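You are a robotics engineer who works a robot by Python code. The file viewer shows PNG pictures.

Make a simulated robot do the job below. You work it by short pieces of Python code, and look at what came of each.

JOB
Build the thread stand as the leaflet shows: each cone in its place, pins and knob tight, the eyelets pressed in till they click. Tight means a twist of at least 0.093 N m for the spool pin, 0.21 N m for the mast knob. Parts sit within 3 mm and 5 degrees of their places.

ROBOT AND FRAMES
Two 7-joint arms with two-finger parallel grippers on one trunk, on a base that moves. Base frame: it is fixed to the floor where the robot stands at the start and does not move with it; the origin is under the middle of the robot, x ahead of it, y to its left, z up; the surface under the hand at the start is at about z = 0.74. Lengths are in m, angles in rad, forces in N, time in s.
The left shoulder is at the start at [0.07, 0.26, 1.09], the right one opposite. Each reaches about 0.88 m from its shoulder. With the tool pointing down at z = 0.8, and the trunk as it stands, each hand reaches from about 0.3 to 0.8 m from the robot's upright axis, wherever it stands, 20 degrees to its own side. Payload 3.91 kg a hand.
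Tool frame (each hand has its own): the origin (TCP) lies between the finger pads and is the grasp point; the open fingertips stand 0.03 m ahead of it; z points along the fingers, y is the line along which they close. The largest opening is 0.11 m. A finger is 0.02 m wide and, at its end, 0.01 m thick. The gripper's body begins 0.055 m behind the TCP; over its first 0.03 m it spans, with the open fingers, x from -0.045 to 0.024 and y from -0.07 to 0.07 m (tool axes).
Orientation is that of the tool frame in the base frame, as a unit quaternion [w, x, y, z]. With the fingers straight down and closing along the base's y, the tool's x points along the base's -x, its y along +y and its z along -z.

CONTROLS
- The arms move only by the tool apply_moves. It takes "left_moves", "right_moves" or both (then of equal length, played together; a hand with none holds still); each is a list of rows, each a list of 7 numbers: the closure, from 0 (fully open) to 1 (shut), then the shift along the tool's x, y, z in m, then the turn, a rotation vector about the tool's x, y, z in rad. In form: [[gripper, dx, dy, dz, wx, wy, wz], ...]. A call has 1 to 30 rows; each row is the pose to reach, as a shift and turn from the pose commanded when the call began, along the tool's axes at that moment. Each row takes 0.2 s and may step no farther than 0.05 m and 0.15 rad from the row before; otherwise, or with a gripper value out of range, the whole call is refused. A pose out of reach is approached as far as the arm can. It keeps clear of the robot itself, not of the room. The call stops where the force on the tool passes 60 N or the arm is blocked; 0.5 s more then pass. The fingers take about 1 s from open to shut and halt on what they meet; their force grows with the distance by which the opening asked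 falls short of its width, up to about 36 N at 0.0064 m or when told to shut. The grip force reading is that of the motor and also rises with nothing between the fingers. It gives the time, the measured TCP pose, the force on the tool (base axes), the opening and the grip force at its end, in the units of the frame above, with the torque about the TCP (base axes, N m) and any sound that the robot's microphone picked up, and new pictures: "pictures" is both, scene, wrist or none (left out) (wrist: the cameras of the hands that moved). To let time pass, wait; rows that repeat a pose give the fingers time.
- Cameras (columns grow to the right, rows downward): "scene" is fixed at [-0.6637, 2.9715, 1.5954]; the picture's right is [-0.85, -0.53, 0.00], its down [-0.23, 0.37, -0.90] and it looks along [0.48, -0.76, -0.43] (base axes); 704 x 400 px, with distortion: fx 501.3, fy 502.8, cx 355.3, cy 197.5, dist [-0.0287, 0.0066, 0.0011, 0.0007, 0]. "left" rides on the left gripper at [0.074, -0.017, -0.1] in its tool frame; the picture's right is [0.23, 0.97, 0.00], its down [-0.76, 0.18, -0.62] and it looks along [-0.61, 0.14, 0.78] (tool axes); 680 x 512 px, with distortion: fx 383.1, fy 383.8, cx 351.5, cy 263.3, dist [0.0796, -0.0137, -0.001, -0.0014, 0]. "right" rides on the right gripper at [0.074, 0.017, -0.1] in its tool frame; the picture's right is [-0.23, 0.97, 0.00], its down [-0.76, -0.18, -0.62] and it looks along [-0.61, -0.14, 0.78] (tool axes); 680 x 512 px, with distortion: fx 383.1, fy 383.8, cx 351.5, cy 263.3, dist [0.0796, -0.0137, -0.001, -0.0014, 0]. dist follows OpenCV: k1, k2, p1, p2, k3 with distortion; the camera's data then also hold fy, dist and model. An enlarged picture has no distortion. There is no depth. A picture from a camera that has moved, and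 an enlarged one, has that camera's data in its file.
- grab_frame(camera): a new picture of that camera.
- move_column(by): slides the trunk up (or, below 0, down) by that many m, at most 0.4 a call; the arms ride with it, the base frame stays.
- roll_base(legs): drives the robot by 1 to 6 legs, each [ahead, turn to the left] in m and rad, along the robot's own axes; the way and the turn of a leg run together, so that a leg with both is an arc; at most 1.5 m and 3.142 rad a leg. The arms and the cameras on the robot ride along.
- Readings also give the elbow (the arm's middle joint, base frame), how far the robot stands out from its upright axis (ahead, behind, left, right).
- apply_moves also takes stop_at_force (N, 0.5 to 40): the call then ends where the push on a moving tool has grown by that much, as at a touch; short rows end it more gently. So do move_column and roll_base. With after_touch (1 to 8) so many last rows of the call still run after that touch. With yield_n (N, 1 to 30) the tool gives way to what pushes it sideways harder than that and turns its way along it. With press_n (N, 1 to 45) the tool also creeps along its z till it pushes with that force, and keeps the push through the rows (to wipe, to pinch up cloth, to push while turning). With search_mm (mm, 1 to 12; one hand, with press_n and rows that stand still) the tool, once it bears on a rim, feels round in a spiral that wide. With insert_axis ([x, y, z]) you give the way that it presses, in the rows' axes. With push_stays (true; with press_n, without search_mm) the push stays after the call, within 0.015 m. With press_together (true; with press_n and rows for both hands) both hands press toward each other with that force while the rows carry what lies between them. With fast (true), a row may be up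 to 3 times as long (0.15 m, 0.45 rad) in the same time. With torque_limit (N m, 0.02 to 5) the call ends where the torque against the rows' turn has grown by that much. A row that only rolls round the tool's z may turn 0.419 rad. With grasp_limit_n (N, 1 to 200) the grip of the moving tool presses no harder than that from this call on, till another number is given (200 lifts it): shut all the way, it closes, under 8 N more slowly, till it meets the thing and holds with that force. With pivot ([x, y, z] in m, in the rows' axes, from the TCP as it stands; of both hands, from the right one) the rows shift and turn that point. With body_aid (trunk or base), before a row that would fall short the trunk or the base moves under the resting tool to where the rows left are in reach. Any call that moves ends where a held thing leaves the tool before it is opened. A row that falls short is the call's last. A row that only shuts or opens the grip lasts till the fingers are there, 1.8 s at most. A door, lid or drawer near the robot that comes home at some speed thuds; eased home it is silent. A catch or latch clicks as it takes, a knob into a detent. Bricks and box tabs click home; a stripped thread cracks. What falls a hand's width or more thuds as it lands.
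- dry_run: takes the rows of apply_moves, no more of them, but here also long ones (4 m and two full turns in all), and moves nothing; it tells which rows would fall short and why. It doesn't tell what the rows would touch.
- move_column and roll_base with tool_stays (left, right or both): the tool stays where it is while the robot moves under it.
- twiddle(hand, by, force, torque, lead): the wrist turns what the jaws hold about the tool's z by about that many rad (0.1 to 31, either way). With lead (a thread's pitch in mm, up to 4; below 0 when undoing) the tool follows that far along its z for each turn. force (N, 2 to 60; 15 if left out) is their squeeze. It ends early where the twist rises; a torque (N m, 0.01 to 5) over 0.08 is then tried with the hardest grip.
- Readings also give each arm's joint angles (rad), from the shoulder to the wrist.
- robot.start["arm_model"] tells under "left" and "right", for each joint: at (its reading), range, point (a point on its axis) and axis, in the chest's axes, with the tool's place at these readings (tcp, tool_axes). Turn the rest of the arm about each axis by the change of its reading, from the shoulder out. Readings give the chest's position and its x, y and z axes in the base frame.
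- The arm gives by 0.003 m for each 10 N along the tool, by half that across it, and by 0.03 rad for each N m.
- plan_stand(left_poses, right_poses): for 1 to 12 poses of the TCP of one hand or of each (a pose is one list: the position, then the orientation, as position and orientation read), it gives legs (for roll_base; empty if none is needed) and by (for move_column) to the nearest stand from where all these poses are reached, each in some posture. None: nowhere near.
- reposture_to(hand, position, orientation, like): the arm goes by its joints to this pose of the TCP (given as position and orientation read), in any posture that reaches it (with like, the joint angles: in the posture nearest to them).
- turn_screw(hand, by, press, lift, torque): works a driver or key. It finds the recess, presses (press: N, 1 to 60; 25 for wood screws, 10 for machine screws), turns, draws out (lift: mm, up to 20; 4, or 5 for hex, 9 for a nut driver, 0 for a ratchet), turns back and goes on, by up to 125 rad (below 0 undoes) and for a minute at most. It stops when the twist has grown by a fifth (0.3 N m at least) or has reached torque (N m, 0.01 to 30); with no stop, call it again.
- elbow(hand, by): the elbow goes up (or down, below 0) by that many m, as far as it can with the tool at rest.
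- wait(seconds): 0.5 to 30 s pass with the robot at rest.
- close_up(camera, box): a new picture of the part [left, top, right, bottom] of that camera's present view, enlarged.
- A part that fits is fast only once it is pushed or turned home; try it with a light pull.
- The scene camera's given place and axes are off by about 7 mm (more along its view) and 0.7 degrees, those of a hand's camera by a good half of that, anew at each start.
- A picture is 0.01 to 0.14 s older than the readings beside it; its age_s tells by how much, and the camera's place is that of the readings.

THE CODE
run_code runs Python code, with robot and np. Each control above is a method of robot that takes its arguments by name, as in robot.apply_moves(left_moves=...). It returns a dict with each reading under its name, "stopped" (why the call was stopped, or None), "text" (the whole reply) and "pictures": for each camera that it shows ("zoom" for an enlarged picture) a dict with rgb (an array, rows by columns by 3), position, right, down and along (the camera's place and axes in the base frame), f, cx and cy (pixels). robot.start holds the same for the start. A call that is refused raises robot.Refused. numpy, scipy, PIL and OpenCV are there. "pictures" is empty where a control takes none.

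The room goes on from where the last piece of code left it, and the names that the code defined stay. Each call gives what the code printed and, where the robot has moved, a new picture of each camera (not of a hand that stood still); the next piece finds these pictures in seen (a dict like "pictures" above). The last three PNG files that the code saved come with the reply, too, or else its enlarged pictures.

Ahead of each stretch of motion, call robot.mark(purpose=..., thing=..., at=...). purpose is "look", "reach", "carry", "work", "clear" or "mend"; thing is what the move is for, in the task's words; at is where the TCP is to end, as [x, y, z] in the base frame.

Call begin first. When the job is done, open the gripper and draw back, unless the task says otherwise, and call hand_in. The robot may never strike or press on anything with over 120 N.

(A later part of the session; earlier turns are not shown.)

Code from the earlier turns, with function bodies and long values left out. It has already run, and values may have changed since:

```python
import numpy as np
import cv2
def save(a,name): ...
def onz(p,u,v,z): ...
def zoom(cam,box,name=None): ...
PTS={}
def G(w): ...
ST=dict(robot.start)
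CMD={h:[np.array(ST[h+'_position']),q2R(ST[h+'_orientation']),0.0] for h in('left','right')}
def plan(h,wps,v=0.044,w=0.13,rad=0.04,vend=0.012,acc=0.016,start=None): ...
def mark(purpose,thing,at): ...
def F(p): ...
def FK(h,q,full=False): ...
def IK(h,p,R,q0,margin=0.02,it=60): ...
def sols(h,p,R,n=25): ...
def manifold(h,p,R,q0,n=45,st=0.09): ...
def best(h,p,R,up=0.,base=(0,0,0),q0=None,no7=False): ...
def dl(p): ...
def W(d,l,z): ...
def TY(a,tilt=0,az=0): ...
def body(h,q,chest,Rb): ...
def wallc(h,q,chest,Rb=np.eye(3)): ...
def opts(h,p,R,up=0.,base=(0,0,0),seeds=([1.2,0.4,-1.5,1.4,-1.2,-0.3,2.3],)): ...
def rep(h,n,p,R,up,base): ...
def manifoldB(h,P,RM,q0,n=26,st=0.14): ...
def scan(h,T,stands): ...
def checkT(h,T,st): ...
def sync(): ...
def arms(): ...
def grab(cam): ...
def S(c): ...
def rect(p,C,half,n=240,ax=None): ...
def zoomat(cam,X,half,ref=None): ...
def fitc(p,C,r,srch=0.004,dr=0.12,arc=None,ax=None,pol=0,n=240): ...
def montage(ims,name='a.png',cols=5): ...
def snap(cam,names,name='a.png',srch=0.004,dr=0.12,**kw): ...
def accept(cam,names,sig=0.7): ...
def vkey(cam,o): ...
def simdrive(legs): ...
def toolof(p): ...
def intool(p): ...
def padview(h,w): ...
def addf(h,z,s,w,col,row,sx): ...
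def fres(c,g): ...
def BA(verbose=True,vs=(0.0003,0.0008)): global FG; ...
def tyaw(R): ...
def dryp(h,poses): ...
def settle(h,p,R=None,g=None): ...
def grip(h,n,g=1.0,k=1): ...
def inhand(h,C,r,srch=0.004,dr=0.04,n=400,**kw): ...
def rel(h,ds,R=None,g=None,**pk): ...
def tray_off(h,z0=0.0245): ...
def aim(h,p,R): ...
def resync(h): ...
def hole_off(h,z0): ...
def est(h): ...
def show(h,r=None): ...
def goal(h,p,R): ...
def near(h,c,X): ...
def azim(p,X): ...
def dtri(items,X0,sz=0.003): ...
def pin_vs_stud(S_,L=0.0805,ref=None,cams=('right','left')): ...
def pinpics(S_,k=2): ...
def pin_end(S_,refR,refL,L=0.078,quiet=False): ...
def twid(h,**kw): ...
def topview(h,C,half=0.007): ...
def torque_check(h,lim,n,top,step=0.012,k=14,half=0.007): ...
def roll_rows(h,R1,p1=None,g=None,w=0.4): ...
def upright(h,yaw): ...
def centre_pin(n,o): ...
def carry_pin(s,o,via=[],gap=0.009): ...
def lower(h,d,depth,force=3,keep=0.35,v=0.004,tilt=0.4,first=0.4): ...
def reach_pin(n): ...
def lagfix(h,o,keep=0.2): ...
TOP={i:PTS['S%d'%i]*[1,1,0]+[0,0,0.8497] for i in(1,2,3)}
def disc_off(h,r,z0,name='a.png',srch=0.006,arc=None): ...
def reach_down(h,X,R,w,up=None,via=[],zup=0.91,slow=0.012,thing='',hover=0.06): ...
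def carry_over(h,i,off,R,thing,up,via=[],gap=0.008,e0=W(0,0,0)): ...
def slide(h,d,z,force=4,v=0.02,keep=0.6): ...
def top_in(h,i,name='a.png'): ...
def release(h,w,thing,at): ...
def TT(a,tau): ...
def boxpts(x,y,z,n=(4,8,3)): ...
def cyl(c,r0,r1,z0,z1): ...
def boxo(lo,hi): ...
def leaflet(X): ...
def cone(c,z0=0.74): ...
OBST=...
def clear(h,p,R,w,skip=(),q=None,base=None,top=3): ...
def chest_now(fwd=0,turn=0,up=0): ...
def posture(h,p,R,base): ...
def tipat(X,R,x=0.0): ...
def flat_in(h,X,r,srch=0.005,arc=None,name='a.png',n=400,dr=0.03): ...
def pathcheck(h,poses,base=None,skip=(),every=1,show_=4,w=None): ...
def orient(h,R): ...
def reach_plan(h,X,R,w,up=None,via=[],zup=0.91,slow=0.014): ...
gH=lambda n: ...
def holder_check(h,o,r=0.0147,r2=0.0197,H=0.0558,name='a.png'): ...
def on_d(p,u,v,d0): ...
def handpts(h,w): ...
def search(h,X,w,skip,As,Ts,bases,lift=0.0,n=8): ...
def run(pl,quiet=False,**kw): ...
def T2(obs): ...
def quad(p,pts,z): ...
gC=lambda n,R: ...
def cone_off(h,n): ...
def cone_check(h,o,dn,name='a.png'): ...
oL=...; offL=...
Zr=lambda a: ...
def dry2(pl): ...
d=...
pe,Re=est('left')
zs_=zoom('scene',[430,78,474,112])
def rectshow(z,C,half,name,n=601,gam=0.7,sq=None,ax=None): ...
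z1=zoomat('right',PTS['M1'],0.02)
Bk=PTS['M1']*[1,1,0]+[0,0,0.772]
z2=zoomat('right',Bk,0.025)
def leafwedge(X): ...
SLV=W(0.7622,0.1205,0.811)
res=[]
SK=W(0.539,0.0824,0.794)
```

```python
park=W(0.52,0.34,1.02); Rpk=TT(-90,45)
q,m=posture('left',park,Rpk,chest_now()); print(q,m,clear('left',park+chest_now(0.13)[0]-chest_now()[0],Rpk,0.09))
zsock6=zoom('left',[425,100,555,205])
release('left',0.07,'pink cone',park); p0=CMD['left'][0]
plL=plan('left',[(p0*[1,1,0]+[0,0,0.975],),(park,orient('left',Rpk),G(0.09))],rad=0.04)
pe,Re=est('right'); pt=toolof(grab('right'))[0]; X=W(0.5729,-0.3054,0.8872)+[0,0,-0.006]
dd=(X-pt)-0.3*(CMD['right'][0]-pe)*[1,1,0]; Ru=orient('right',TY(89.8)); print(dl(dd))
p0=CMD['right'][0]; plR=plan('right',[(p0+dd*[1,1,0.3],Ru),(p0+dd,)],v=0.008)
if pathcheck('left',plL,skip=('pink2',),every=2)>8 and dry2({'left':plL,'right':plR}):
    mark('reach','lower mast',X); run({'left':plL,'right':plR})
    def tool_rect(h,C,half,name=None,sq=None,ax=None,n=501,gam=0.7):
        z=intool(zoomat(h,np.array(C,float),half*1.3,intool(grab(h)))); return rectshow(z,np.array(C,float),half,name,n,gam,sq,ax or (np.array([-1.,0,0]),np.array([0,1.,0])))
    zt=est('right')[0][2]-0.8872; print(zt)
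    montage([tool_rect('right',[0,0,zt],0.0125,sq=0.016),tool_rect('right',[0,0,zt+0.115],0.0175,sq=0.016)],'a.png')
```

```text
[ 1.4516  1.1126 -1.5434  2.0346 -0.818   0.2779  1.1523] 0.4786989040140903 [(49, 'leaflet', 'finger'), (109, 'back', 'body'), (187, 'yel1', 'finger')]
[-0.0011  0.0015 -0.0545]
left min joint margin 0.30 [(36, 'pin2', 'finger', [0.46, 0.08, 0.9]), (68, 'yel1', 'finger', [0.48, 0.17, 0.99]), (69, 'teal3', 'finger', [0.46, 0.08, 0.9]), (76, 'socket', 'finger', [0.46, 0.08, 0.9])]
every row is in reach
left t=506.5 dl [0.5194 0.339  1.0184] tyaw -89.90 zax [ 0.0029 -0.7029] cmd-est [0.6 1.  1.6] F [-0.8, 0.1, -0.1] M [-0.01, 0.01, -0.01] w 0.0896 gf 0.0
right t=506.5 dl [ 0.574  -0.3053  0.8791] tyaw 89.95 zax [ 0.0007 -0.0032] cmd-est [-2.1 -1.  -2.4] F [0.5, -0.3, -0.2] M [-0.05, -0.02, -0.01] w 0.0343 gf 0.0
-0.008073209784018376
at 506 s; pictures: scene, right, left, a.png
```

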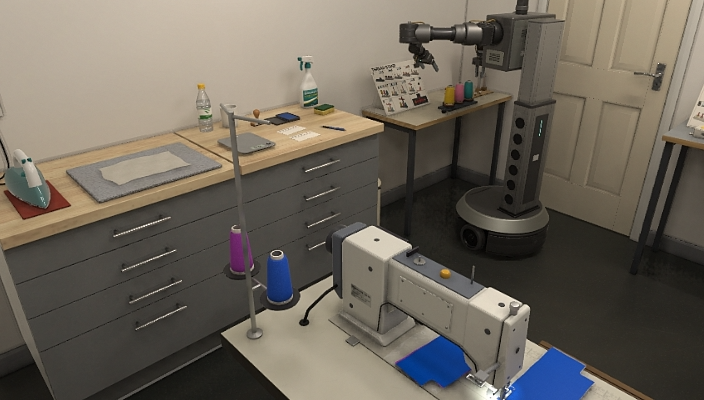

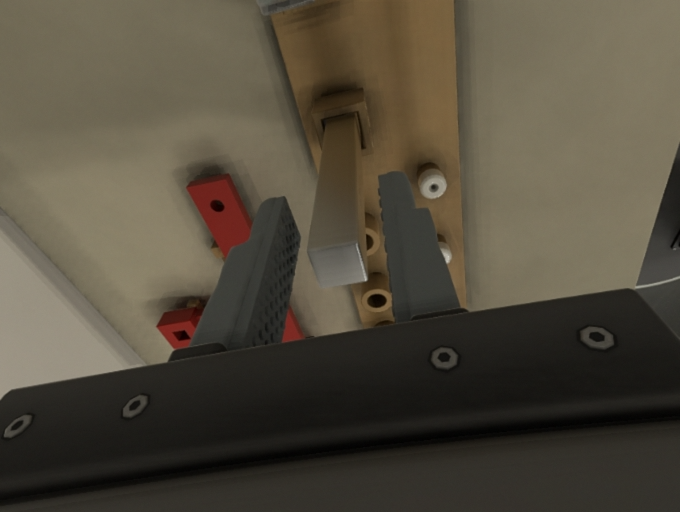

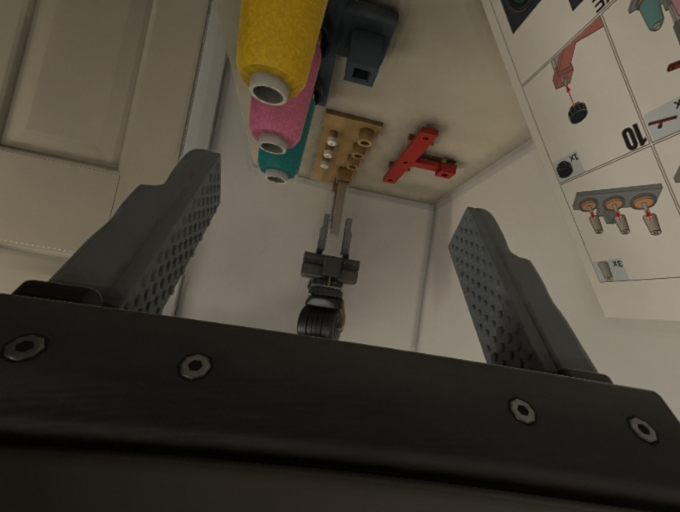

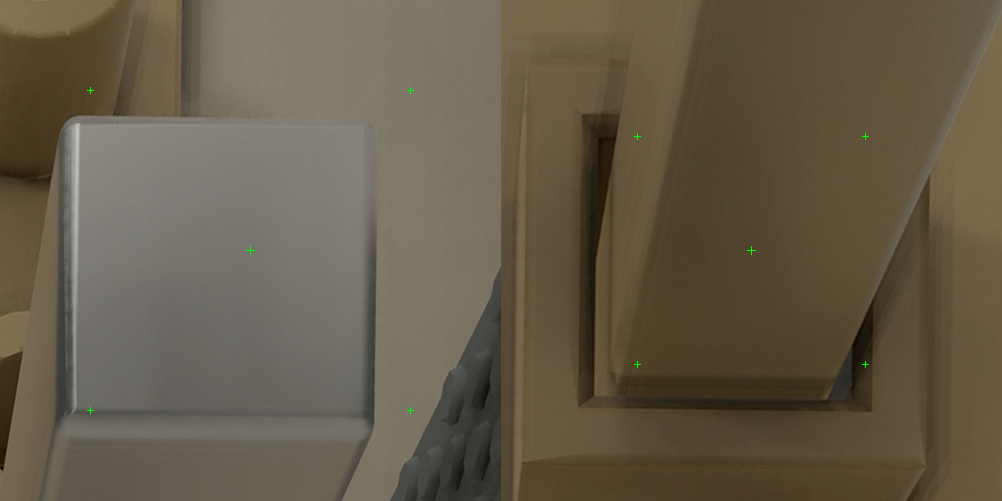

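```python
for n in('E1','E2','E3'): pass
ZE2=[zoomat('right',PTS[n],0.012) for n in('E3',)]
p0,R0_,g=CMD['right']; run({'right':[(p0+R0_.apply([0.0005,0.0011,0]),R0_,G(0.024))]},quiet=True)
grip('right',200)
a=tool_rect('right',[0,0,zt],0.0125,sq=0.016)
p0=CMD['right'][0]; e0=(p0-est('right')[0])*0.5; Lm=0.140+zt
hov=SK+[0,0,Lm+0.010]+e0
pl=plan('right',[(p0+[0,0,0.075],),(W(0.56,-0.05,0.965),),(hov+[0,0,0.025],),(hov,)],rad=0.025,v=0.04)
if pathcheck('right',pl,skip=('M1',),w=0.016,every=2)>8 and dryp('right',pl):
    mark('carry','lower mast',hov); run({'right':pl}); arms()
    montage([a,tool_rect('right',[0,0,zt],0.0125,sq=0.016),tool_rect('right',[0,0,Lm],0.0175,sq=0.016)],'a.png')
    zr=zoomat('right',SK,0.03); zl=zoomat('left',SK+[0,0,0.008],0.03); save(np.clip(255*(zl['rgb']/255.)**0.6,0,255).astype(np.uint8),'b.png'); rectshow(zr,SK,0.02,'c.png',sq=0.0186)
```

```text
right t=507.8 dl [ 0.5737 -0.3066  0.8791] tyaw 89.91 zax [-0.0005 -0.0036] cmd-est [-2.9 -0.2 -2.4] F [-0.9, 0.0, 0.6] M [0.0, 0.02, 0.03] w 0.0154 gf 36.1
right min joint margin 0.31 [(37, 'pink2', 'finger', [0.54, 0.08, 0.93]), (37, 'rwall', 'cam', [0.57, -0.31, 0.9]), (51, 'M2', 'finger', [0.57, -0.31, 0.9]), (67, 'teal3', 'finger', [0.55, 0.02, 0.96])]
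right every row is in reach
right t=511.3 dl [0.5394 0.0834 0.9388] tyaw 89.91 zax [ 0.0019 -0.0016] cmd-est [-1.9 -1.1 -4.1] F [0.2, -0.1, 0.1] M [0.04, 0.0, 0.02] w 0.0153 gf 36.0
left q [1.625, 1.11, -1.803, 2.051, -0.688, 0.278, 1.176] elbow dl [0.3669 0.7084 1.2552] tcp dl [0.5181 0.341  1.0177]
right q [1.676, -0.051, -1.951, 1.365, -1.215, 0.178, 1.269] elbow dl [ 0.4204 -0.1067  1.2763] tcp dl [0.5384 0.0839 0.937 ]
chest [0.0527, 0.1679, 1.2494] base [0.053, 0.1657, -0.399] out [0.594, 0.284, 0.66, 0.323]
at 511 s; pictures: scene, right, a.png, b.png, c.png
```

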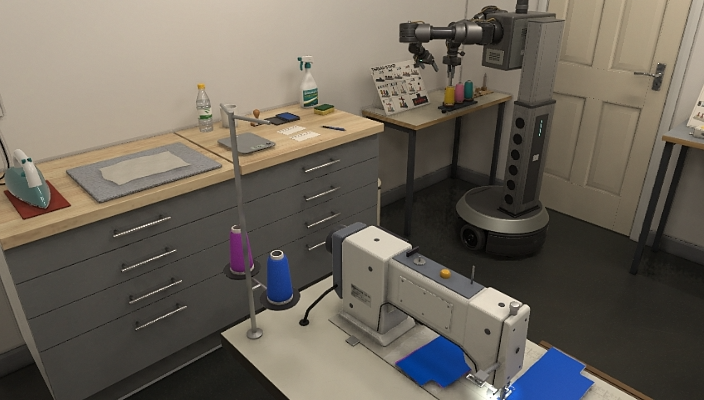

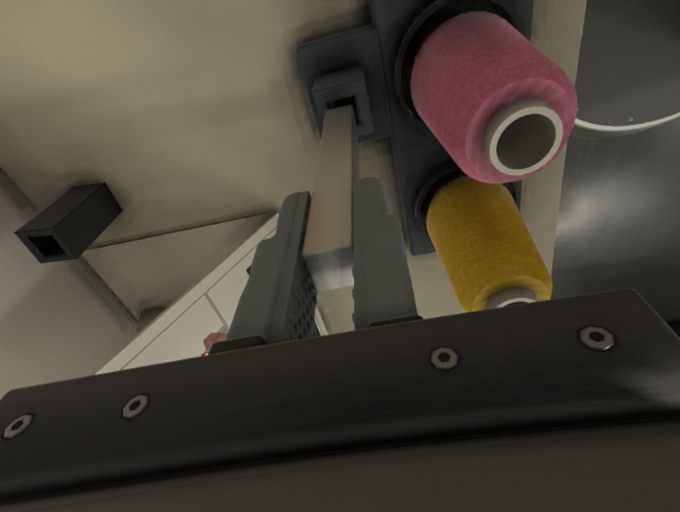

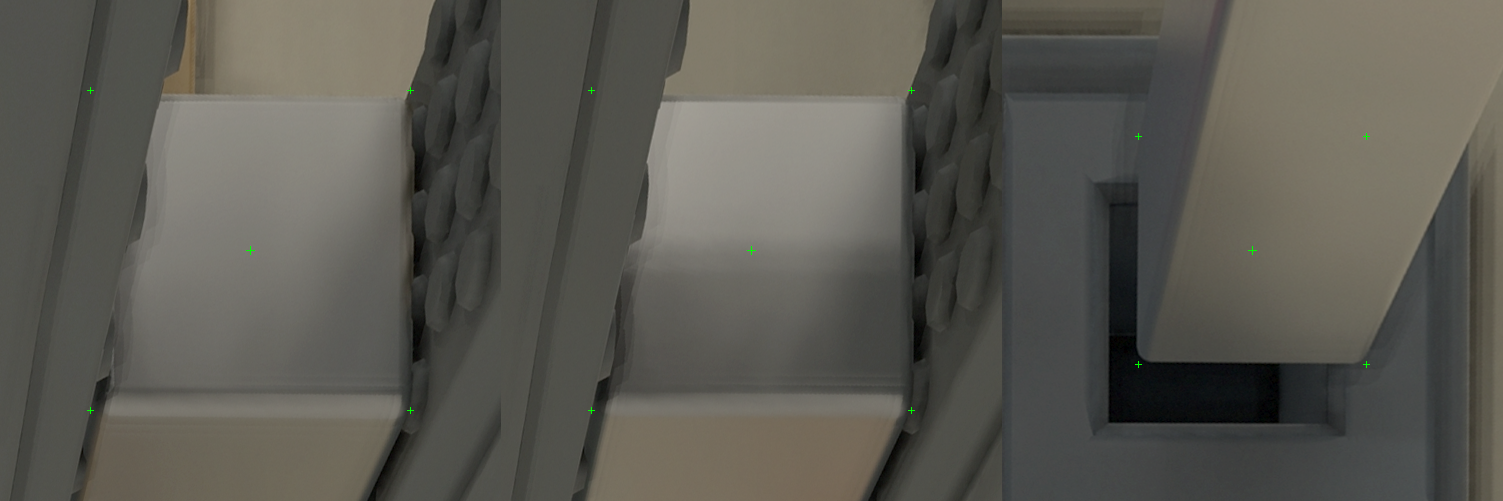

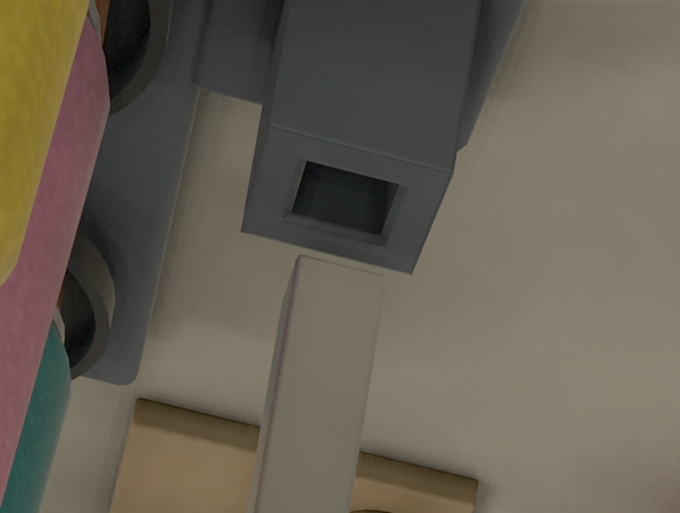

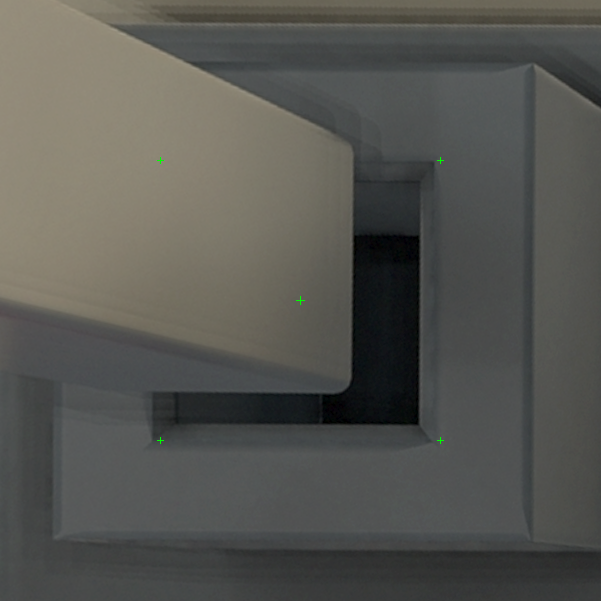

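```python
pt,Rt=toolof(zr); Bm=pt+Rt@[-0.0002,0,Lm]; d=W(0.5388,0.0828,0.794)-Bm; print(dl(d)*1e3)
print('left view: socket',quad(zl,[(270,125),(453,171),(413,273),(241,232)],0.794)[0],'mast near edge',[dl(onz(F(zl),u,v,Bm[2])) for u,v in[(298,254),(385,274)]])
z0=est('right')[0][2]; mark('carry','lower mast',est('right')[0]-[0,0,0.045])
r=lower('right',d,0.055,force=5,keep=0.8,v=0.008,tilt=0,first=0.1)
print('depth in socket',z0-est('right')[0][2]+d[2])
zl=zoomat('left',SK+[0,0,0.008],0.03); save(np.clip(255*(zl['rgb']/255.)**0.6,0,255).astype(np.uint8),'b.png'); zr=zoomat('right',SK,0.03); _=rectshow(zr,SK,0.02,'c.png',sq=0.0186)
```

```text
[ -1.2619  -0.5018 -13.5394]
left view: socket [0.5382 0.0847 0.794 ] mast near edge [array([0.5316, 0.0882, 0.8075]), array([0.5468, 0.0886, 0.8075])]
right t=514.3 dl [0.5382 0.0827 0.8875] tyaw 89.95 zax [-0.0018  0.0055] cmd-est [-1.6 -0.7  0. ] F [0.2, 1.3, -0.2] M [0.07, -0.12, 0.0] w 0.0153 gf 35.5
    stopped in row 8 (right hand): the force on the tool changed by as much as was asked; the commanded pose now lies on the row's line, as far along as the tool got
went [ -1.2  -0.7 -51.4]
depth in socket 0.03783261212427469
at 514 s; pictures: scene, right, b.png, c.png
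```

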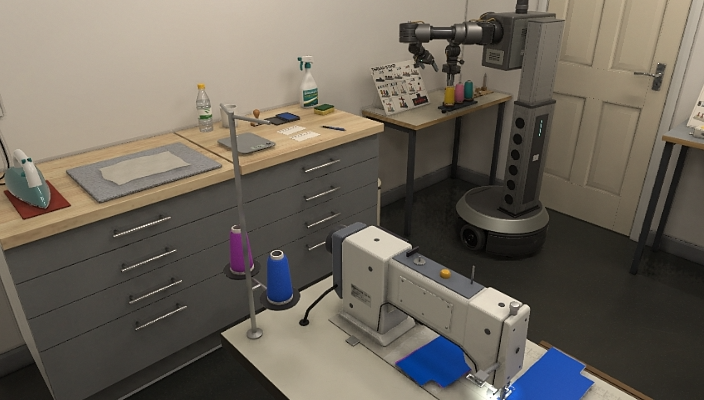

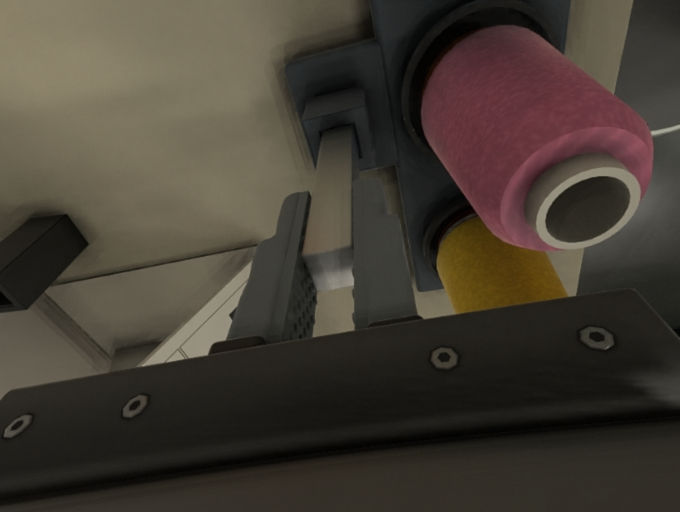

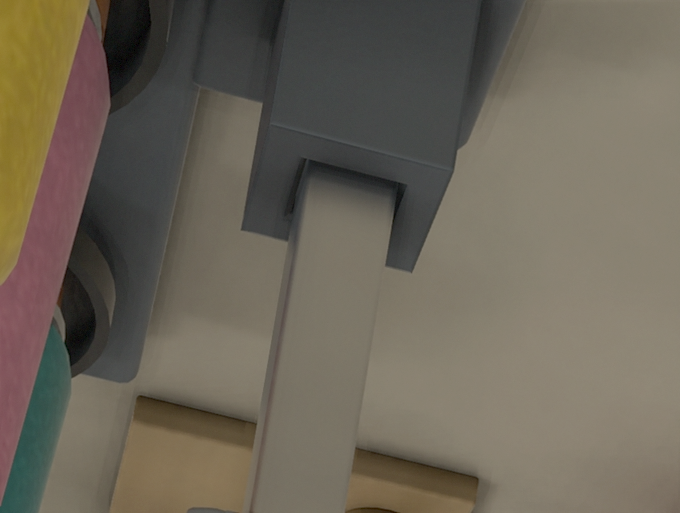

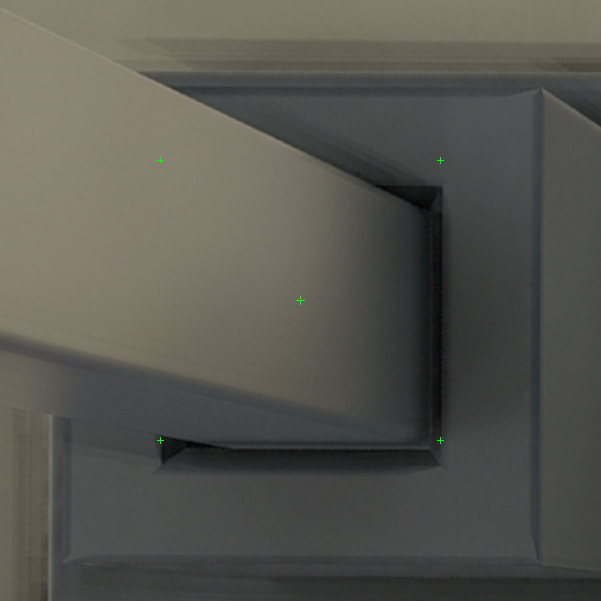

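```python
def refshift(z0,z1,box):
    """pixel shift of a patch between two like pictures"""
    a=cv2.cvtColor(z0['rgb'],cv2.COLOR_RGB2GRAY).astype(np.float32); b=cv2.cvtColor(z1['rgb'],cv2.COLOR_RGB2GRAY).astype(np.float32)
    x0,y0,x1,y1=box; m=cv2.matchTemplate(b,a[y0:y1,x0:x1],cv2.TM_CCOEFF_NORMED); _,s,_,l=cv2.minMaxLoc(m); return l[0]-x0,l[1]-y0,round(s,2)
box=[300,110,420,200]; za=zoom('left',box); z0=est('right')[0][2]
mark('work','lower mast',est('right')[0]); p0,R0_,g=CMD['right']
r=run({'right':[(p0,R0_,g)]*5},press_n=15); print('sank',z0-est('right')[0][2])
zb=zoom('left',box); montage([za['rgb'],zb['rgb']],'a.png'); print(r['text'][-300:])
```

```text
right t=515.4 dl [0.538  0.0828 0.8874] tyaw 89.93 zax [0.0001 0.0049] cmd-est [-1.4 -0.8 -0. ] F [0.4, 0.9, 14.7] M [0.02, -0.04, 0.0] w 0.0153 gf 36.0
sank 6.504875064439197e-05
 turn about the tool's z of: [1.92, -4.538]
trunk travel left (down, up): [-0.76, 0.18]
robot x, y, heading: [0.053, 0.1657, -0.399]
stands out: [0.594, 0.284, 0.66, 0.323]
chest position: [0.0524, 0.168, 1.2496]
chest axes: [[0.921, -0.3895, 0.0012], [0.3895, 0.921, -0.0003], [-0.001, 0.0007, 1.0]]
at 515 s; pictures: scene, a.png
```

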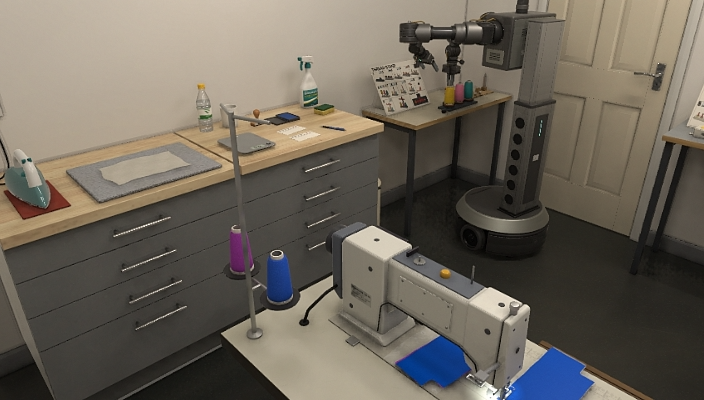

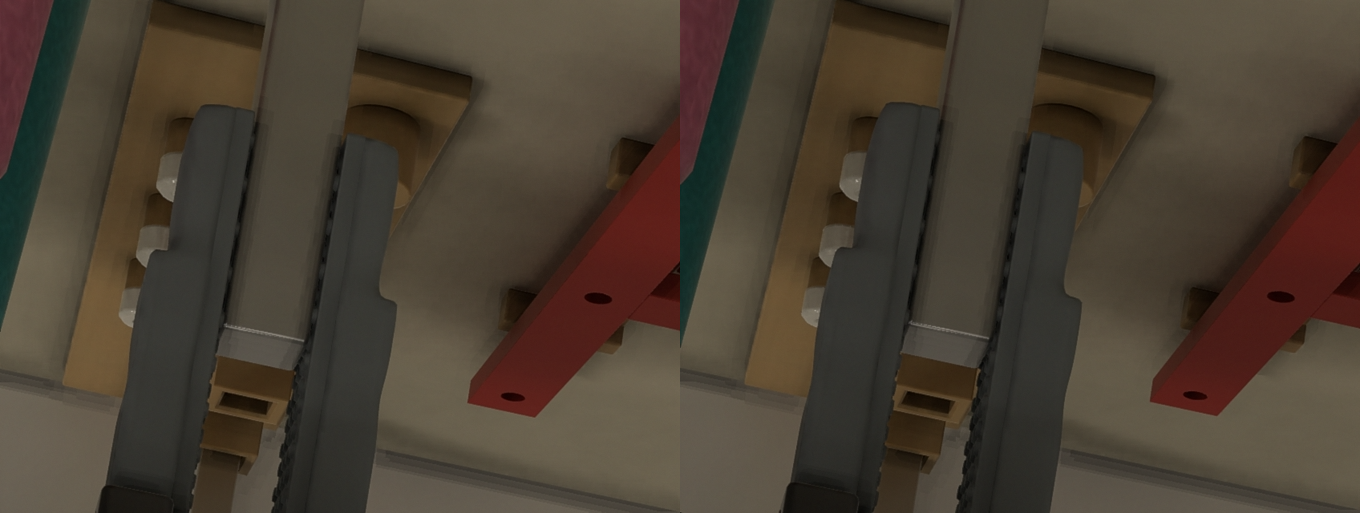

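```python
print(OBST)
arms()
print(ST['right_wrist_force'], ST['text'])
for c in ['scene','left','right']:
    p=robot.grab_frame(camera=c)['pictures'][c]
    from PIL import Image
    Image.fromarray(p['rgb']).save(c+'.png')
```

```text
{'back': <function <lambda> at 0x7fdb104ced40>, 'rwall': <function <lambda> at 0x7fdb104cf560>, 'table': <function <lambda> at 0x7fdb104ceac0>, 'leaflet': <function leafwedge at 0x7fdb104ed080>, 'M2': <function boxo.<locals>.f at 0x7fdb104ee840>, 'redarm': <function boxo.<locals>.f at 0x7fdb104cf1a0>, 'hub': <function boxo.<locals>.f at 0x7fdb104cfd80>, 'sleeve': <function boxo.<locals>.f at 0x7fdb104ce700>, 'socket': <function boxo.<locals>.f at 0x7fdb104ce2a0>, 'pin1': <function cyl.<locals>.f at 0x7fdb1049b920>, 'pin2': <function cyl.<locals>.f at 0x7fdb1049bd80>, 'pin3': <function cyl.<locals>.f at 0x7fdb1049a0c0>, 'M1': <function boxo.<locals>.f at 0x7fdb104ef240>, 'teal3': <function cone.<locals>.<lambda> at 0x7fdb104ed3a0>, 'yel1': <function cone.<locals>.<lambda> at 0x7fdb0ff37420>, 'pink2': <function cone.<locals>.<lambda> at 0x7fdb104ed940>}
left q [1.625, 1.11, -1.805, 2.051, -0.686, 0.278, 1.176] elbow dl [0.3669 0.7084 1.2552] tcp dl [0.5176 0.3416 1.0175]
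right q [1.578, -0.063, -1.991, 1.297, -1.161, 0.119, 1.225] elbow dl [ 0.4176 -0.1027  1.2399] tcp dl [0.5391 0.084  0.8868]
chest [0.0524, 0.168, 1.2496] base [0.053, 0.1657, -0.399] out [0.594, 0.284, 0.66, 0.323]
[0.4, 0.9, 14.7] time: 515.4
left_position: [0.5838, 0.2093, 1.0175]
left_orientation: [0.236, 0.727, 0.572, -0.298]
left_wrist_force: [0.9, 0.0, -0.6]
left_mean force: [0.23, 0.0, 0.06]
left_moment: [-0.01, -0.02, 0.0]
left_gripper_width: 0.0896
left_grip_force: 0.1
left_joint angles: [1.625, 1.11, -1.805, 2.051, -0.686, 0.278, 1.176]
left_elbow: [0.5242, 0.6014, 1.2552]
right_position: [0.5436, -0.0461, 0.8868]
right_orientation: [0.003, -0.617, 0.787, 0.001]
right_wrist_force: [0.4, 0.9, 14.7]
right_mean force: [0.66, 1.16, 10.86]
right_moment: [0.02, -0.04, 0.0]
right_gripper_width: 0.0153
right_grip_force: 36.0
right_joint angles: [1.578, -0.063, -1.991, 1.297, -1.161, 0.119, 1.225]
right_elbow: [0.3814, -0.1987, 1.2399]
right joints allow a turn about the tool's z of: [1.92, -4.538]
trunk travel left (down, up): [-0.76, 0.18]
robot x, y, heading: [0.053, 0.1657, -0.399]
stands out: [0.594, 0.284, 0.66, 0.323]
chest position: [0.0524, 0.168, 1.2496]
chest axes: [[0.921, -0.3895, 0.0012], [0.3895, 0.921, -0.0003], [-0.001, 0.0007, 1.0]]
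at 515 s; pictures: scene.png, left.png, right.png
```

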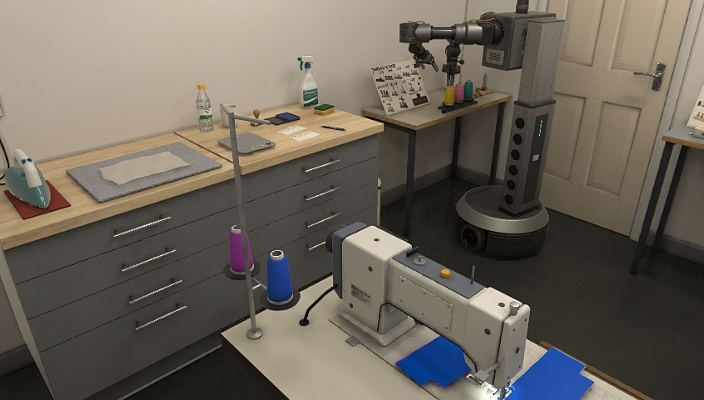

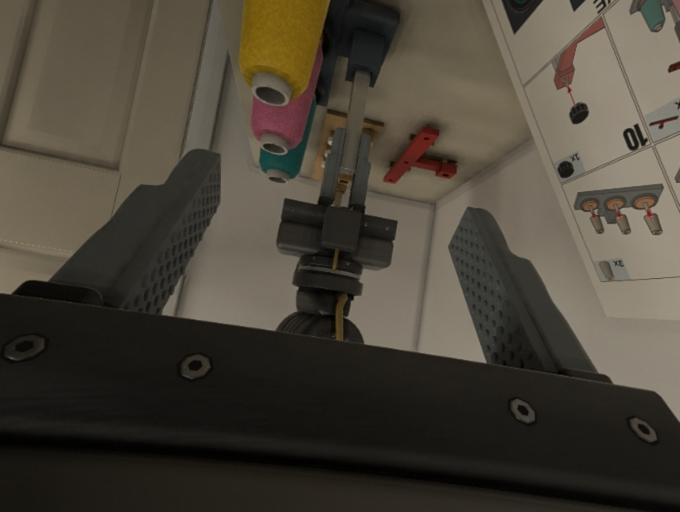

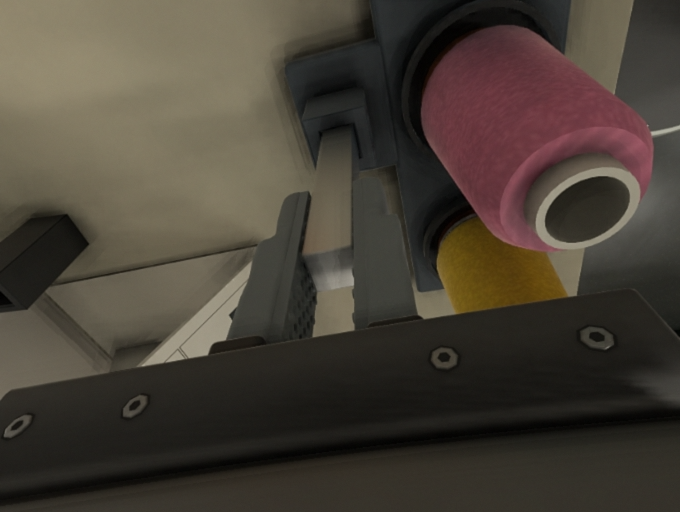

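```python
ims=[]
for k in ['Z','W1','W2','W3','L1','R1','zl1','zl2','zr1','L2','R2','zs','zz','ze','zr','zl']:
    im=cv2.resize(globals()[k]['rgb'],(340,256)).copy(); cv2.putText(im,k,(5,20),cv2.FONT_HERSHEY_SIMPLEX,0.7,(0,255,0),2); ims.append(im)
montage(ims,'a.png',4)
```

```text
at 515 s; pictures: a.png
```

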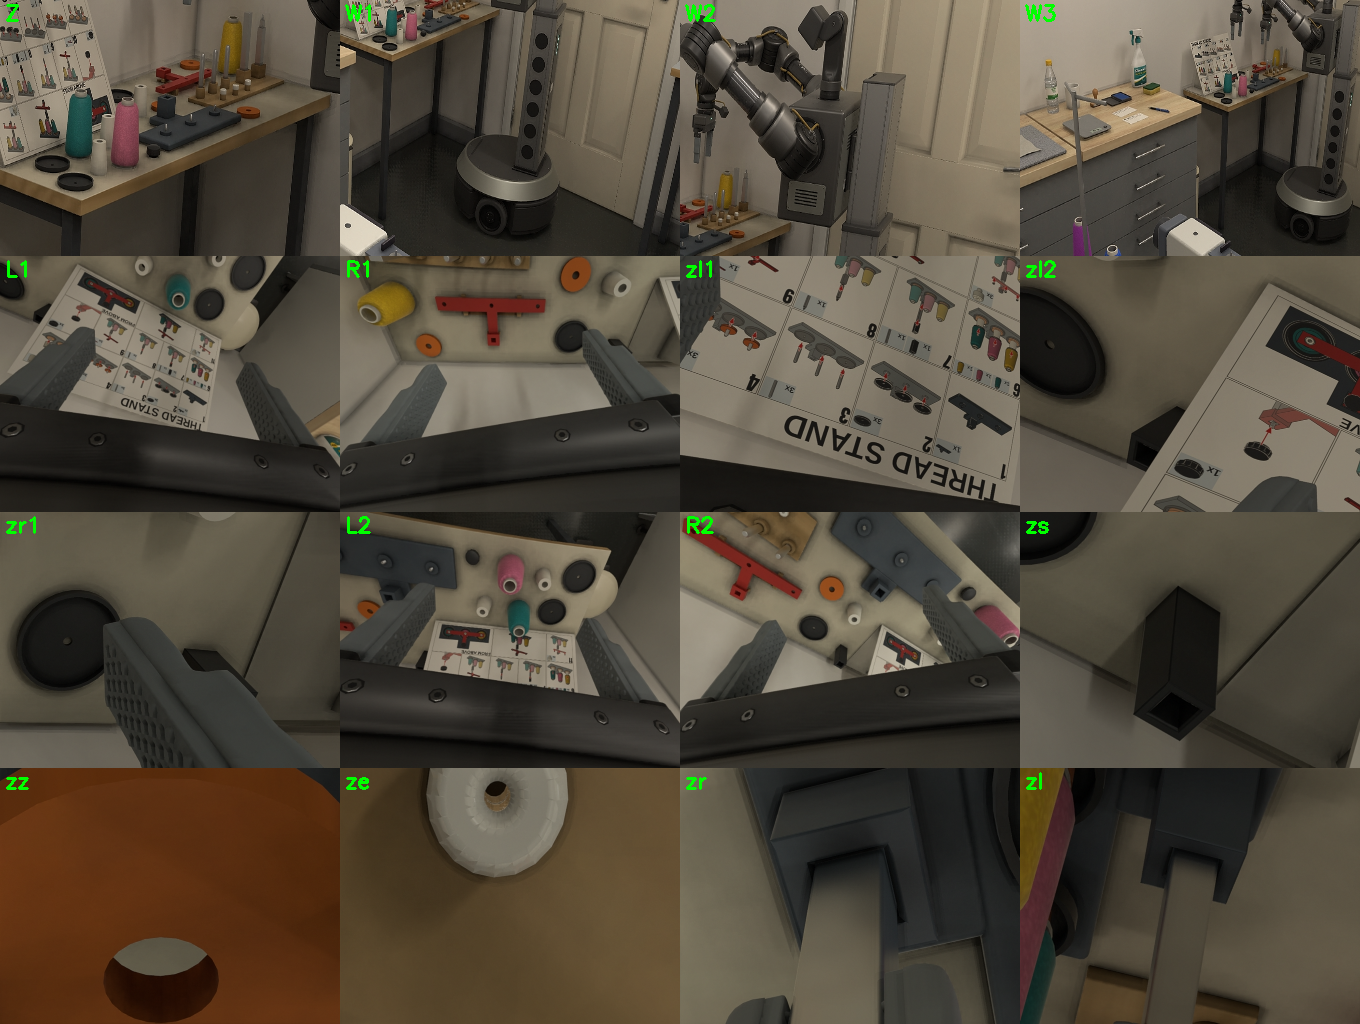

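```python
OBST.pop('M1',None)
OBST['mast']=boxo((0.5305,0.0746,0.75),(0.5465,0.0906,0.896))
import time; t0=time.time()
print('sleeve')
search('right',W(0.7622,0.1205,0.794),0.045,('sleeve',),[60,65,70,75,80,85],[35,45,50,55,60],[(0,0,0),(0,0,-0.12),(0.06,0,-0.1),(0.12,0,0)],lift=0.12,n=14)
print(time.time()-t0)
```

```text
sleeve
((0.06, 0, -0.1), 70, 55, np.float64(0.49), [(15, 'back', 'body'), (15, 'back', 'body')])
((0.06, 0, -0.1), 70, 60, np.float64(0.51), [(15, 'leaflet', 'finger'), (15, 'leaflet', 'finger')])
((0.12, 0, 0), 70, 55, np.float64(0.53), [(15, 'back', 'body'), (15, 'back', 'body')])
((0.12, 0, 0), 70, 60, np.float64(0.54), [(15, 'leaflet', 'finger'), (15, 'leaflet', 'finger')])
((0, 0, -0.12), 65, 50, np.float64(0.23), [(13, 'leaflet', 'finger'), (13, 'leaflet', 'finger')])
((0, 0, -0.12), 65, 55, np.float64(0.28), [(13, 'leaflet', 'finger'), (13, 'leaflet', 'finger')])
((0, 0, -0.12), 65, 60, np.float64(0.27), [(13, 'leaflet', 'finger'), (13, 'leaflet', 'finger')])
((0.06, 0, -0.1), 65, 45, np.float64(0.46), [(13, 'leaflet', 'finger'), (13, 'leaflet', 'finger')])
((0.06, 0, -0.1), 65, 50, np.float64(0.51), [(13, 'leaflet', 'finger'), (13, 'leaflet', 'finger')])
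((0.06, 0, -0.1), 65, 55, np.float64(0.54), [(13, 'leaflet', 'finger'), (13, 'leaflet', 'finger')])
((0.06, 0, -0.1), 65, 60, np.float64(0.56), [(13, 'leaflet', 'finger'), (13, 'leaflet', 'finger')])
((0.06, 0, -0.1), 70, 50, np.float64(0.46), [(13, 'back', 'body'), (13, 'back', 'body')])
((0.12, 0, 0), 65, 45, np.float64(0.52), [(13, 'leaflet', 'finger'), (13, 'leaflet', 'finger')])
((0.12, 0, 0), 65, 50, np.float64(0.55), [(13, 'leaflet', 'finger'), (13, 'leaflet', 'finger')])
4.001060485839844
at 515 s; pictures: none, as the robot has not moved
```

```python
def tp(X,R): return X-R.apply([0,0,0.018])
keys={
 'slv pick':('right',W(0.7622,0.1205,0.794),TT(70,55),('sleeve',)),
 'slv place':('right',W(0.5385,0.0826,0.93),TT(90,55),('mast',)),
 'M2 pick a':('right',W(0.5715,-0.375,0.835),TT(90,-30),('M2',)),
 'M2 place a':('right',W(0.5385,0.0826,1.0),TT(90,-30),('mast',)),
 'M2 pick b':('right',W(0.5715,-0.375,0.835),TT(-90,20),('M2',)),
 'M2 place b':('right',W(0.5385,0.0826,1.0),TT(-90,20),('mast',)),
 'M2 place b0':('right',W(0.5385,0.0826,1.0),TT(0,20),('mast',)),
 'arm pick':('right',W(0.70,-0.176,0.757),TT(0,0),('redarm','hub')),
 'arm place':('right',W(0.50,0.0826,1.01),TT(0,0),()),
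 'arm pick90':('right',W(0.665,-0.176,0.757),TT(90,0),('redarm','hub')),
 'arm place90':('right',W(0.464,0.0826,1.01),TT(90,0),()),
 'knob pick':('left',W(0.4295,0.272,0.755),TT(-90,0),()),
 'knob place':('left',W(0.5385,0.0826,1.03),TT(-70,0),()),
 'eye pick':('right',W(0.53,-0.26,0.765),TT(60,0),()),
 'eye placeL':('right',W(0.464,0.183,1.01),TT(60,0),()),
 'eye placeR':('right',W(0.464,-0.017,1.01),TT(60,0),()),
}
bs=[(0,0,-0.12),(0,0,0),(0,0,0.12),(0.06,0,-0.06),(0.06,0,0),(0.06,0,0.12),(0.12,0,0),(0.12,0,0.12)]
print(' '*12,*[str(b).ljust(18) for b in bs])
for k,(h,X,R,sk) in keys.items():
    row=[]
    for b in bs:
        B=chest_now(*b); q,m=posture(h,tp(X,R),R,B)
        if q is None: row.append('--'.ljust(18)); continue
        c=clear(h,tp(X,R),R,0.035,sk+('table',),q,B,1)[0]
        row.append(('%.2f %d %s'%(m,c[0],c[1][:4]+'/'+c[2][:3])).ljust(18))
    print(k.ljust(12),*row)
```

```text
(0, 0, -0.12)      (0, 0, 0)          (0, 0, 0.12)       (0.06, 0, -0.06)   (0.06, 0, 0)       (0.06, 0, 0.12)    (0.12, 0, 0)       (0.12, 0, 0.12)   
slv pick     --                 --                 --                 0.43 15 back/bod   --                 --                 0.53 15 back/bod   --                
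slv place    0.81 38 pink/fin   0.81 38 pink/fin   0.78 38 pink/fin   0.67 29 rwal/elb   0.76 38 pink/fin   0.83 38 pink/fin   0.54 12 rwal/elb   0.82 38 pink/fin  
M2 pick a    0.16 44 rwal/cam   0.24 44 rwal/cam   -0.66 44 rwal/cam  0.19 40 rwal/elb   0.23 44 rwal/cam   0.34 44 rwal/cam   0.19 7 rwal/elb    0.31 27 rwal/elb  
M2 place a   -0.16 99 pink/fin  -0.14 99 pink/fin  -0.17 99 pink/fin  -0.10 99 pink/fin  -0.11 99 pink/fin  -0.13 99 pink/fin  -0.12 99 pink/fin  -0.14 99 pink/fin 
M2 pick b    0.22 54 rwal/bod   0.24 54 rwal/bod   0.03 54 rwal/bod   0.24 12 rwal/elb   0.30 18 rwal/elb   0.29 54 rwal/bod   0.26 -24 rwal/elb  0.40 2 rwal/elb   
M2 place b   0.02 100 pink/fin  0.06 100 pink/fin  0.02 100 pink/fin  0.11 100 pink/fin  0.10 100 pink/fin  0.07 100 pink/fin  0.11 100 pink/fin  0.07 100 pink/fin 
M2 place b0  0.05 110 pink/fin  0.04 110 pink/fin  0.06 110 pink/fin  0.16 110 pink/fin  0.15 110 pink/fin  0.09 110 pink/fin  0.30 110 pink/fin  0.27 110 pink/fin 
arm pick     -0.48 65 back/wri  --                 --                 0.34 65 back/wri   -0.18 65 back/wri  --                 0.40 65 back/wri   -0.24 65 back/wri 
arm place    0.04 104 mast/fin  0.01 104 mast/fin  0.09 104 mast/fin  0.11 104 mast/fin  0.10 104 mast/fin  0.05 104 mast/fin  0.23 104 mast/fin  0.15 104 mast/fin 
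arm pick90   0.08 92 back/bod   --                 --                 0.38 92 back/bod   0.41 92 back/bod   --                 0.43 90 rwal/elb   0.53 92 back/bod  
arm place90  0.43 107 pink/fin  0.41 107 pink/fin  0.37 107 pink/fin  0.43 107 pink/fin  0.40 107 pink/fin  0.37 107 pink/fin  0.30 107 pink/fin  0.32 107 pink/fin 
knob pick    0.36 14 yel1/bod   0.40 14 yel1/bod   0.48 14 yel1/bod   0.30 14 yel1/bod   0.37 14 yel1/bod   0.46 14 yel1/bod   0.31 14 yel1/bod   0.45 14 yel1/bod  
knob place   0.28 122 mast/fin  0.30 122 mast/fin  0.29 122 mast/fin  0.35 122 mast/fin  0.35 122 mast/fin  0.33 122 mast/fin  0.35 122 mast/fin  0.32 122 mast/fin 
eye pick     0.36 28 rwal/elb   0.43 49 rwal/elb   0.53 51 M2/bod     0.40 -10 rwal/elb  0.44 1 rwal/elb    0.55 46 rwal/elb   0.43 -37 rwal/elb  0.56 -1 rwal/elb  
eye placeL   0.20 107 yel1/fin  0.18 107 yel1/fin  0.17 107 yel1/fin  0.20 107 yel1/fin  0.18 107 yel1/fin  0.16 107 yel1/fin  0.14 107 yel1/fin  0.11 107 yel1/fin 
eye placeR   0.41 107 teal/fin  0.42 107 teal/fin  0.38 107 teal/fin  0.34 107 teal/fin  0.35 107 teal/fin  0.39 107 teal/fin  0.14 107 teal/fin  0.26 107 teal/fin
at 515 s; pictures: none, as the robot has not moved
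```

```python
def table(keys,bs,w=0.035):
    print(' '*16,*[str(b).ljust(18) for b in bs])
    for k,(h,X,R,sk) in keys.items():
        row=[]
        for b in bs:
            B=chest_now(*b); q,m=posture(h,tp(X,R),R,B)
            if q is None: row.append('--'.ljust(18)); continue
            c=clear(h,tp(X,R),R,w,sk,q,B,1)[0]
            row.append(('%.2f %d %s'%(m,c[0],c[1][:4]+'/'+c[2][:3])).ljust(18))
        print(k.ljust(16),*row)
keys={}
for a,t in [(70,55),(73,60),(75,60),(75,65),(77,65),(77,70),(80,70)]:
    keys['pick %d %d'%(a,t)]=('right',W(0.7622,0.1205,0.796),TT(a,t),('sleeve',))
for a,t in [(90,60),(90,70),(0,60),(0,70)]:
    keys['place %d %d'%(a,t)]=('right',W(0.5385,0.0826,0.917),TT(a,t),('mast',))
for a,t in [(90,-20),(90,-25),(90,-30),(-90,10),(-90,20)]:
    keys['M2pick %d %d'%(a,t)]=('right',W(0.5715,-0.375,0.835),TT(a,t),('M2',))
for a,t in [(180,-20),(180,-30),(0,-20),(90,-20),(90,10),(180,10)]:
    keys['M2pl %d %d'%(a,t)]=('right',W(0.5385,0.0826,1.0),TT(a,t),('mast',))
table(keys,[(0,0,-0.12),(0.04,0,-0.1),(0.06,0,-0.06),(0.08,0,0),(0.1,0,0),(0.12,0,0),(0.1,0.15,0),(0,0,0)],0.045)
```

```text
(0, 0, -0.12)      (0.04, 0, -0.1)    (0.06, 0, -0.06)   (0.08, 0, 0)       (0.1, 0, 0)        (0.12, 0, 0)       (0.1, 0.15, 0)     (0, 0, 0)         
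pick 70 55       --                 0.42 15 back/bod   0.44 15 back/bod   0.39 15 back/bod   0.47 15 back/bod   0.54 15 back/bod   0.74 15 back/bod   --                
pick 73 60       --                 0.39 13 back/bod   0.41 13 back/bod   0.26 13 back/bod   0.44 13 back/bod   0.52 13 back/bod   0.73 13 back/bod   --                
pick 75 60       --                 0.35 10 back/bod   0.37 10 back/bod   --                 0.41 10 back/bod   0.50 10 back/bod   0.72 10 back/bod   --                
pick 75 65       --                 0.26 12 back/bod   0.31 12 back/bod   --                 0.39 12 back/bod   0.49 12 back/bod   0.71 12 back/bod   --                
pick 77 65       --                 --                 --                 --                 0.28 9 back/bod    0.46 9 back/bod    0.69 9 back/bod    --                
pick 77 70       --                 --                 --                 --                 --                 0.44 1 tabl/cam    0.67 1 tabl/cam    --                
pick 80 70       --                 --                 --                 --                 --                 0.31 1 tabl/cam    0.61 1 tabl/cam    --                
place 90 60      0.83 25 pink/fin   0.73 25 pink/fin   0.70 25 pink/fin   0.73 25 pink/fin   0.66 18 rwal/elb   0.59 9 rwal/elb    0.53 6 rwal/elb    0.85 25 pink/fin  
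place 90 70      0.91 27 pink/fin   0.77 23 rwal/elb   0.75 20 rwal/elb   0.80 24 rwal/elb   0.73 14 rwal/elb   0.66 7 rwal/elb    0.59 1 rwal/elb    0.90 27 pink/fin  
place 0 60       0.04 40 pink/cam   -1.53 30 teal/elb  -1.66 35 teal/elb  -1.87 40 pink/cam  -1.86 40 pink/cam  -1.85 36 teal/elb  -1.84 27 teal/elb  -0.00 40 pink/cam 
place 0 70       -1.76 27 pink/bod  -1.81 20 teal/elb  -1.94 26 teal/elb  0.09 27 pink/bod   0.02 27 pink/bod   -2.05 25 teal/elb  -2.04 12 teal/elb  0.35 27 pink/bod  
M2pick 90 -20    0.20 17 rwal/cam   0.21 17 rwal/cam   0.23 12 rwal/elb   0.28 2 rwal/elb    0.28 -11 rwal/elb  0.26 -24 rwal/elb  0.27 -28 rwal/elb  0.29 17 rwal/cam  
M2pick 90 -25    0.18 30 rwal/cam   0.18 30 rwal/cam   0.22 26 rwal/elb   0.24 15 rwal/elb   0.24 3 rwal/elb    0.24 -8 rwal/elb   0.22 -14 rwal/elb  0.27 30 rwal/cam  
M2pick 90 -30    0.16 44 rwal/cam   0.17 44 rwal/cam   0.19 40 rwal/elb   0.22 32 rwal/elb   0.22 21 rwal/elb   0.19 7 rwal/elb    0.20 4 rwal/elb    0.24 44 rwal/cam  
M2pick -90 10    0.21 40 rwal/bod   0.28 10 rwal/elb   0.29 -8 rwal/elb   0.35 -17 rwal/elb  0.34 -33 rwal/elb  0.34 -46 rwal/elb  0.32 -50 rwal/elb  0.19 40 rwal/bod  
M2pick -90 20    0.22 54 rwal/bod   0.21 26 rwal/elb   0.24 12 rwal/elb   0.30 3 rwal/elb    0.29 -10 rwal/elb  0.26 -24 rwal/elb  0.26 -28 rwal/elb  0.24 54 rwal/bod  
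M2pl 180 -20     0.42 111 pink/fin  0.41 111 pink/fin  0.39 111 pink/fin  0.34 111 pink/fin  0.32 111 pink/fin  0.29 111 pink/fin  0.23 111 pink/fin  0.40 111 pink/fin 
M2pl 180 -30     0.41 112 pink/fin  0.38 112 pink/fin  0.34 112 pink/fin  0.28 112 pink/fin  0.23 112 pink/fin  0.20 112 pink/fin  0.14 112 pink/fin  0.37 112 pink/fin 
M2pl 0 -20       0.08 113 pink/fin  0.21 113 pink/fin  0.16 113 pink/fin  0.10 113 pink/fin  0.04 113 pink/fin  0.04 113 pink/fin  0.04 113 pink/fin  0.12 113 pink/fin 
M2pl 90 -20      0.04 99 pink/fin   0.09 99 pink/fin   0.11 99 pink/fin   0.11 99 pink/fin   0.11 99 pink/fin   0.11 99 pink/fin   0.24 99 pink/fin   0.05 99 pink/fin  
M2pl 90 10       0.47 100 pink/fin  0.50 100 pink/fin  0.50 100 pink/fin  0.49 100 pink/fin  0.52 100 pink/fin  0.49 100 pink/fin  0.41 100 pink/fin  0.47 100 pink/fin 
M2pl 180 10      0.23 112 pink/fin  0.31 112 pink/fin  0.34 112 pink/fin  0.35 112 pink/fin  0.36 112 pink/fin  0.37 112 pink/fin  0.46 112 pink/fin  0.26 112 pink/fin
at 515 s; pictures: none, as the robot has not moved
```

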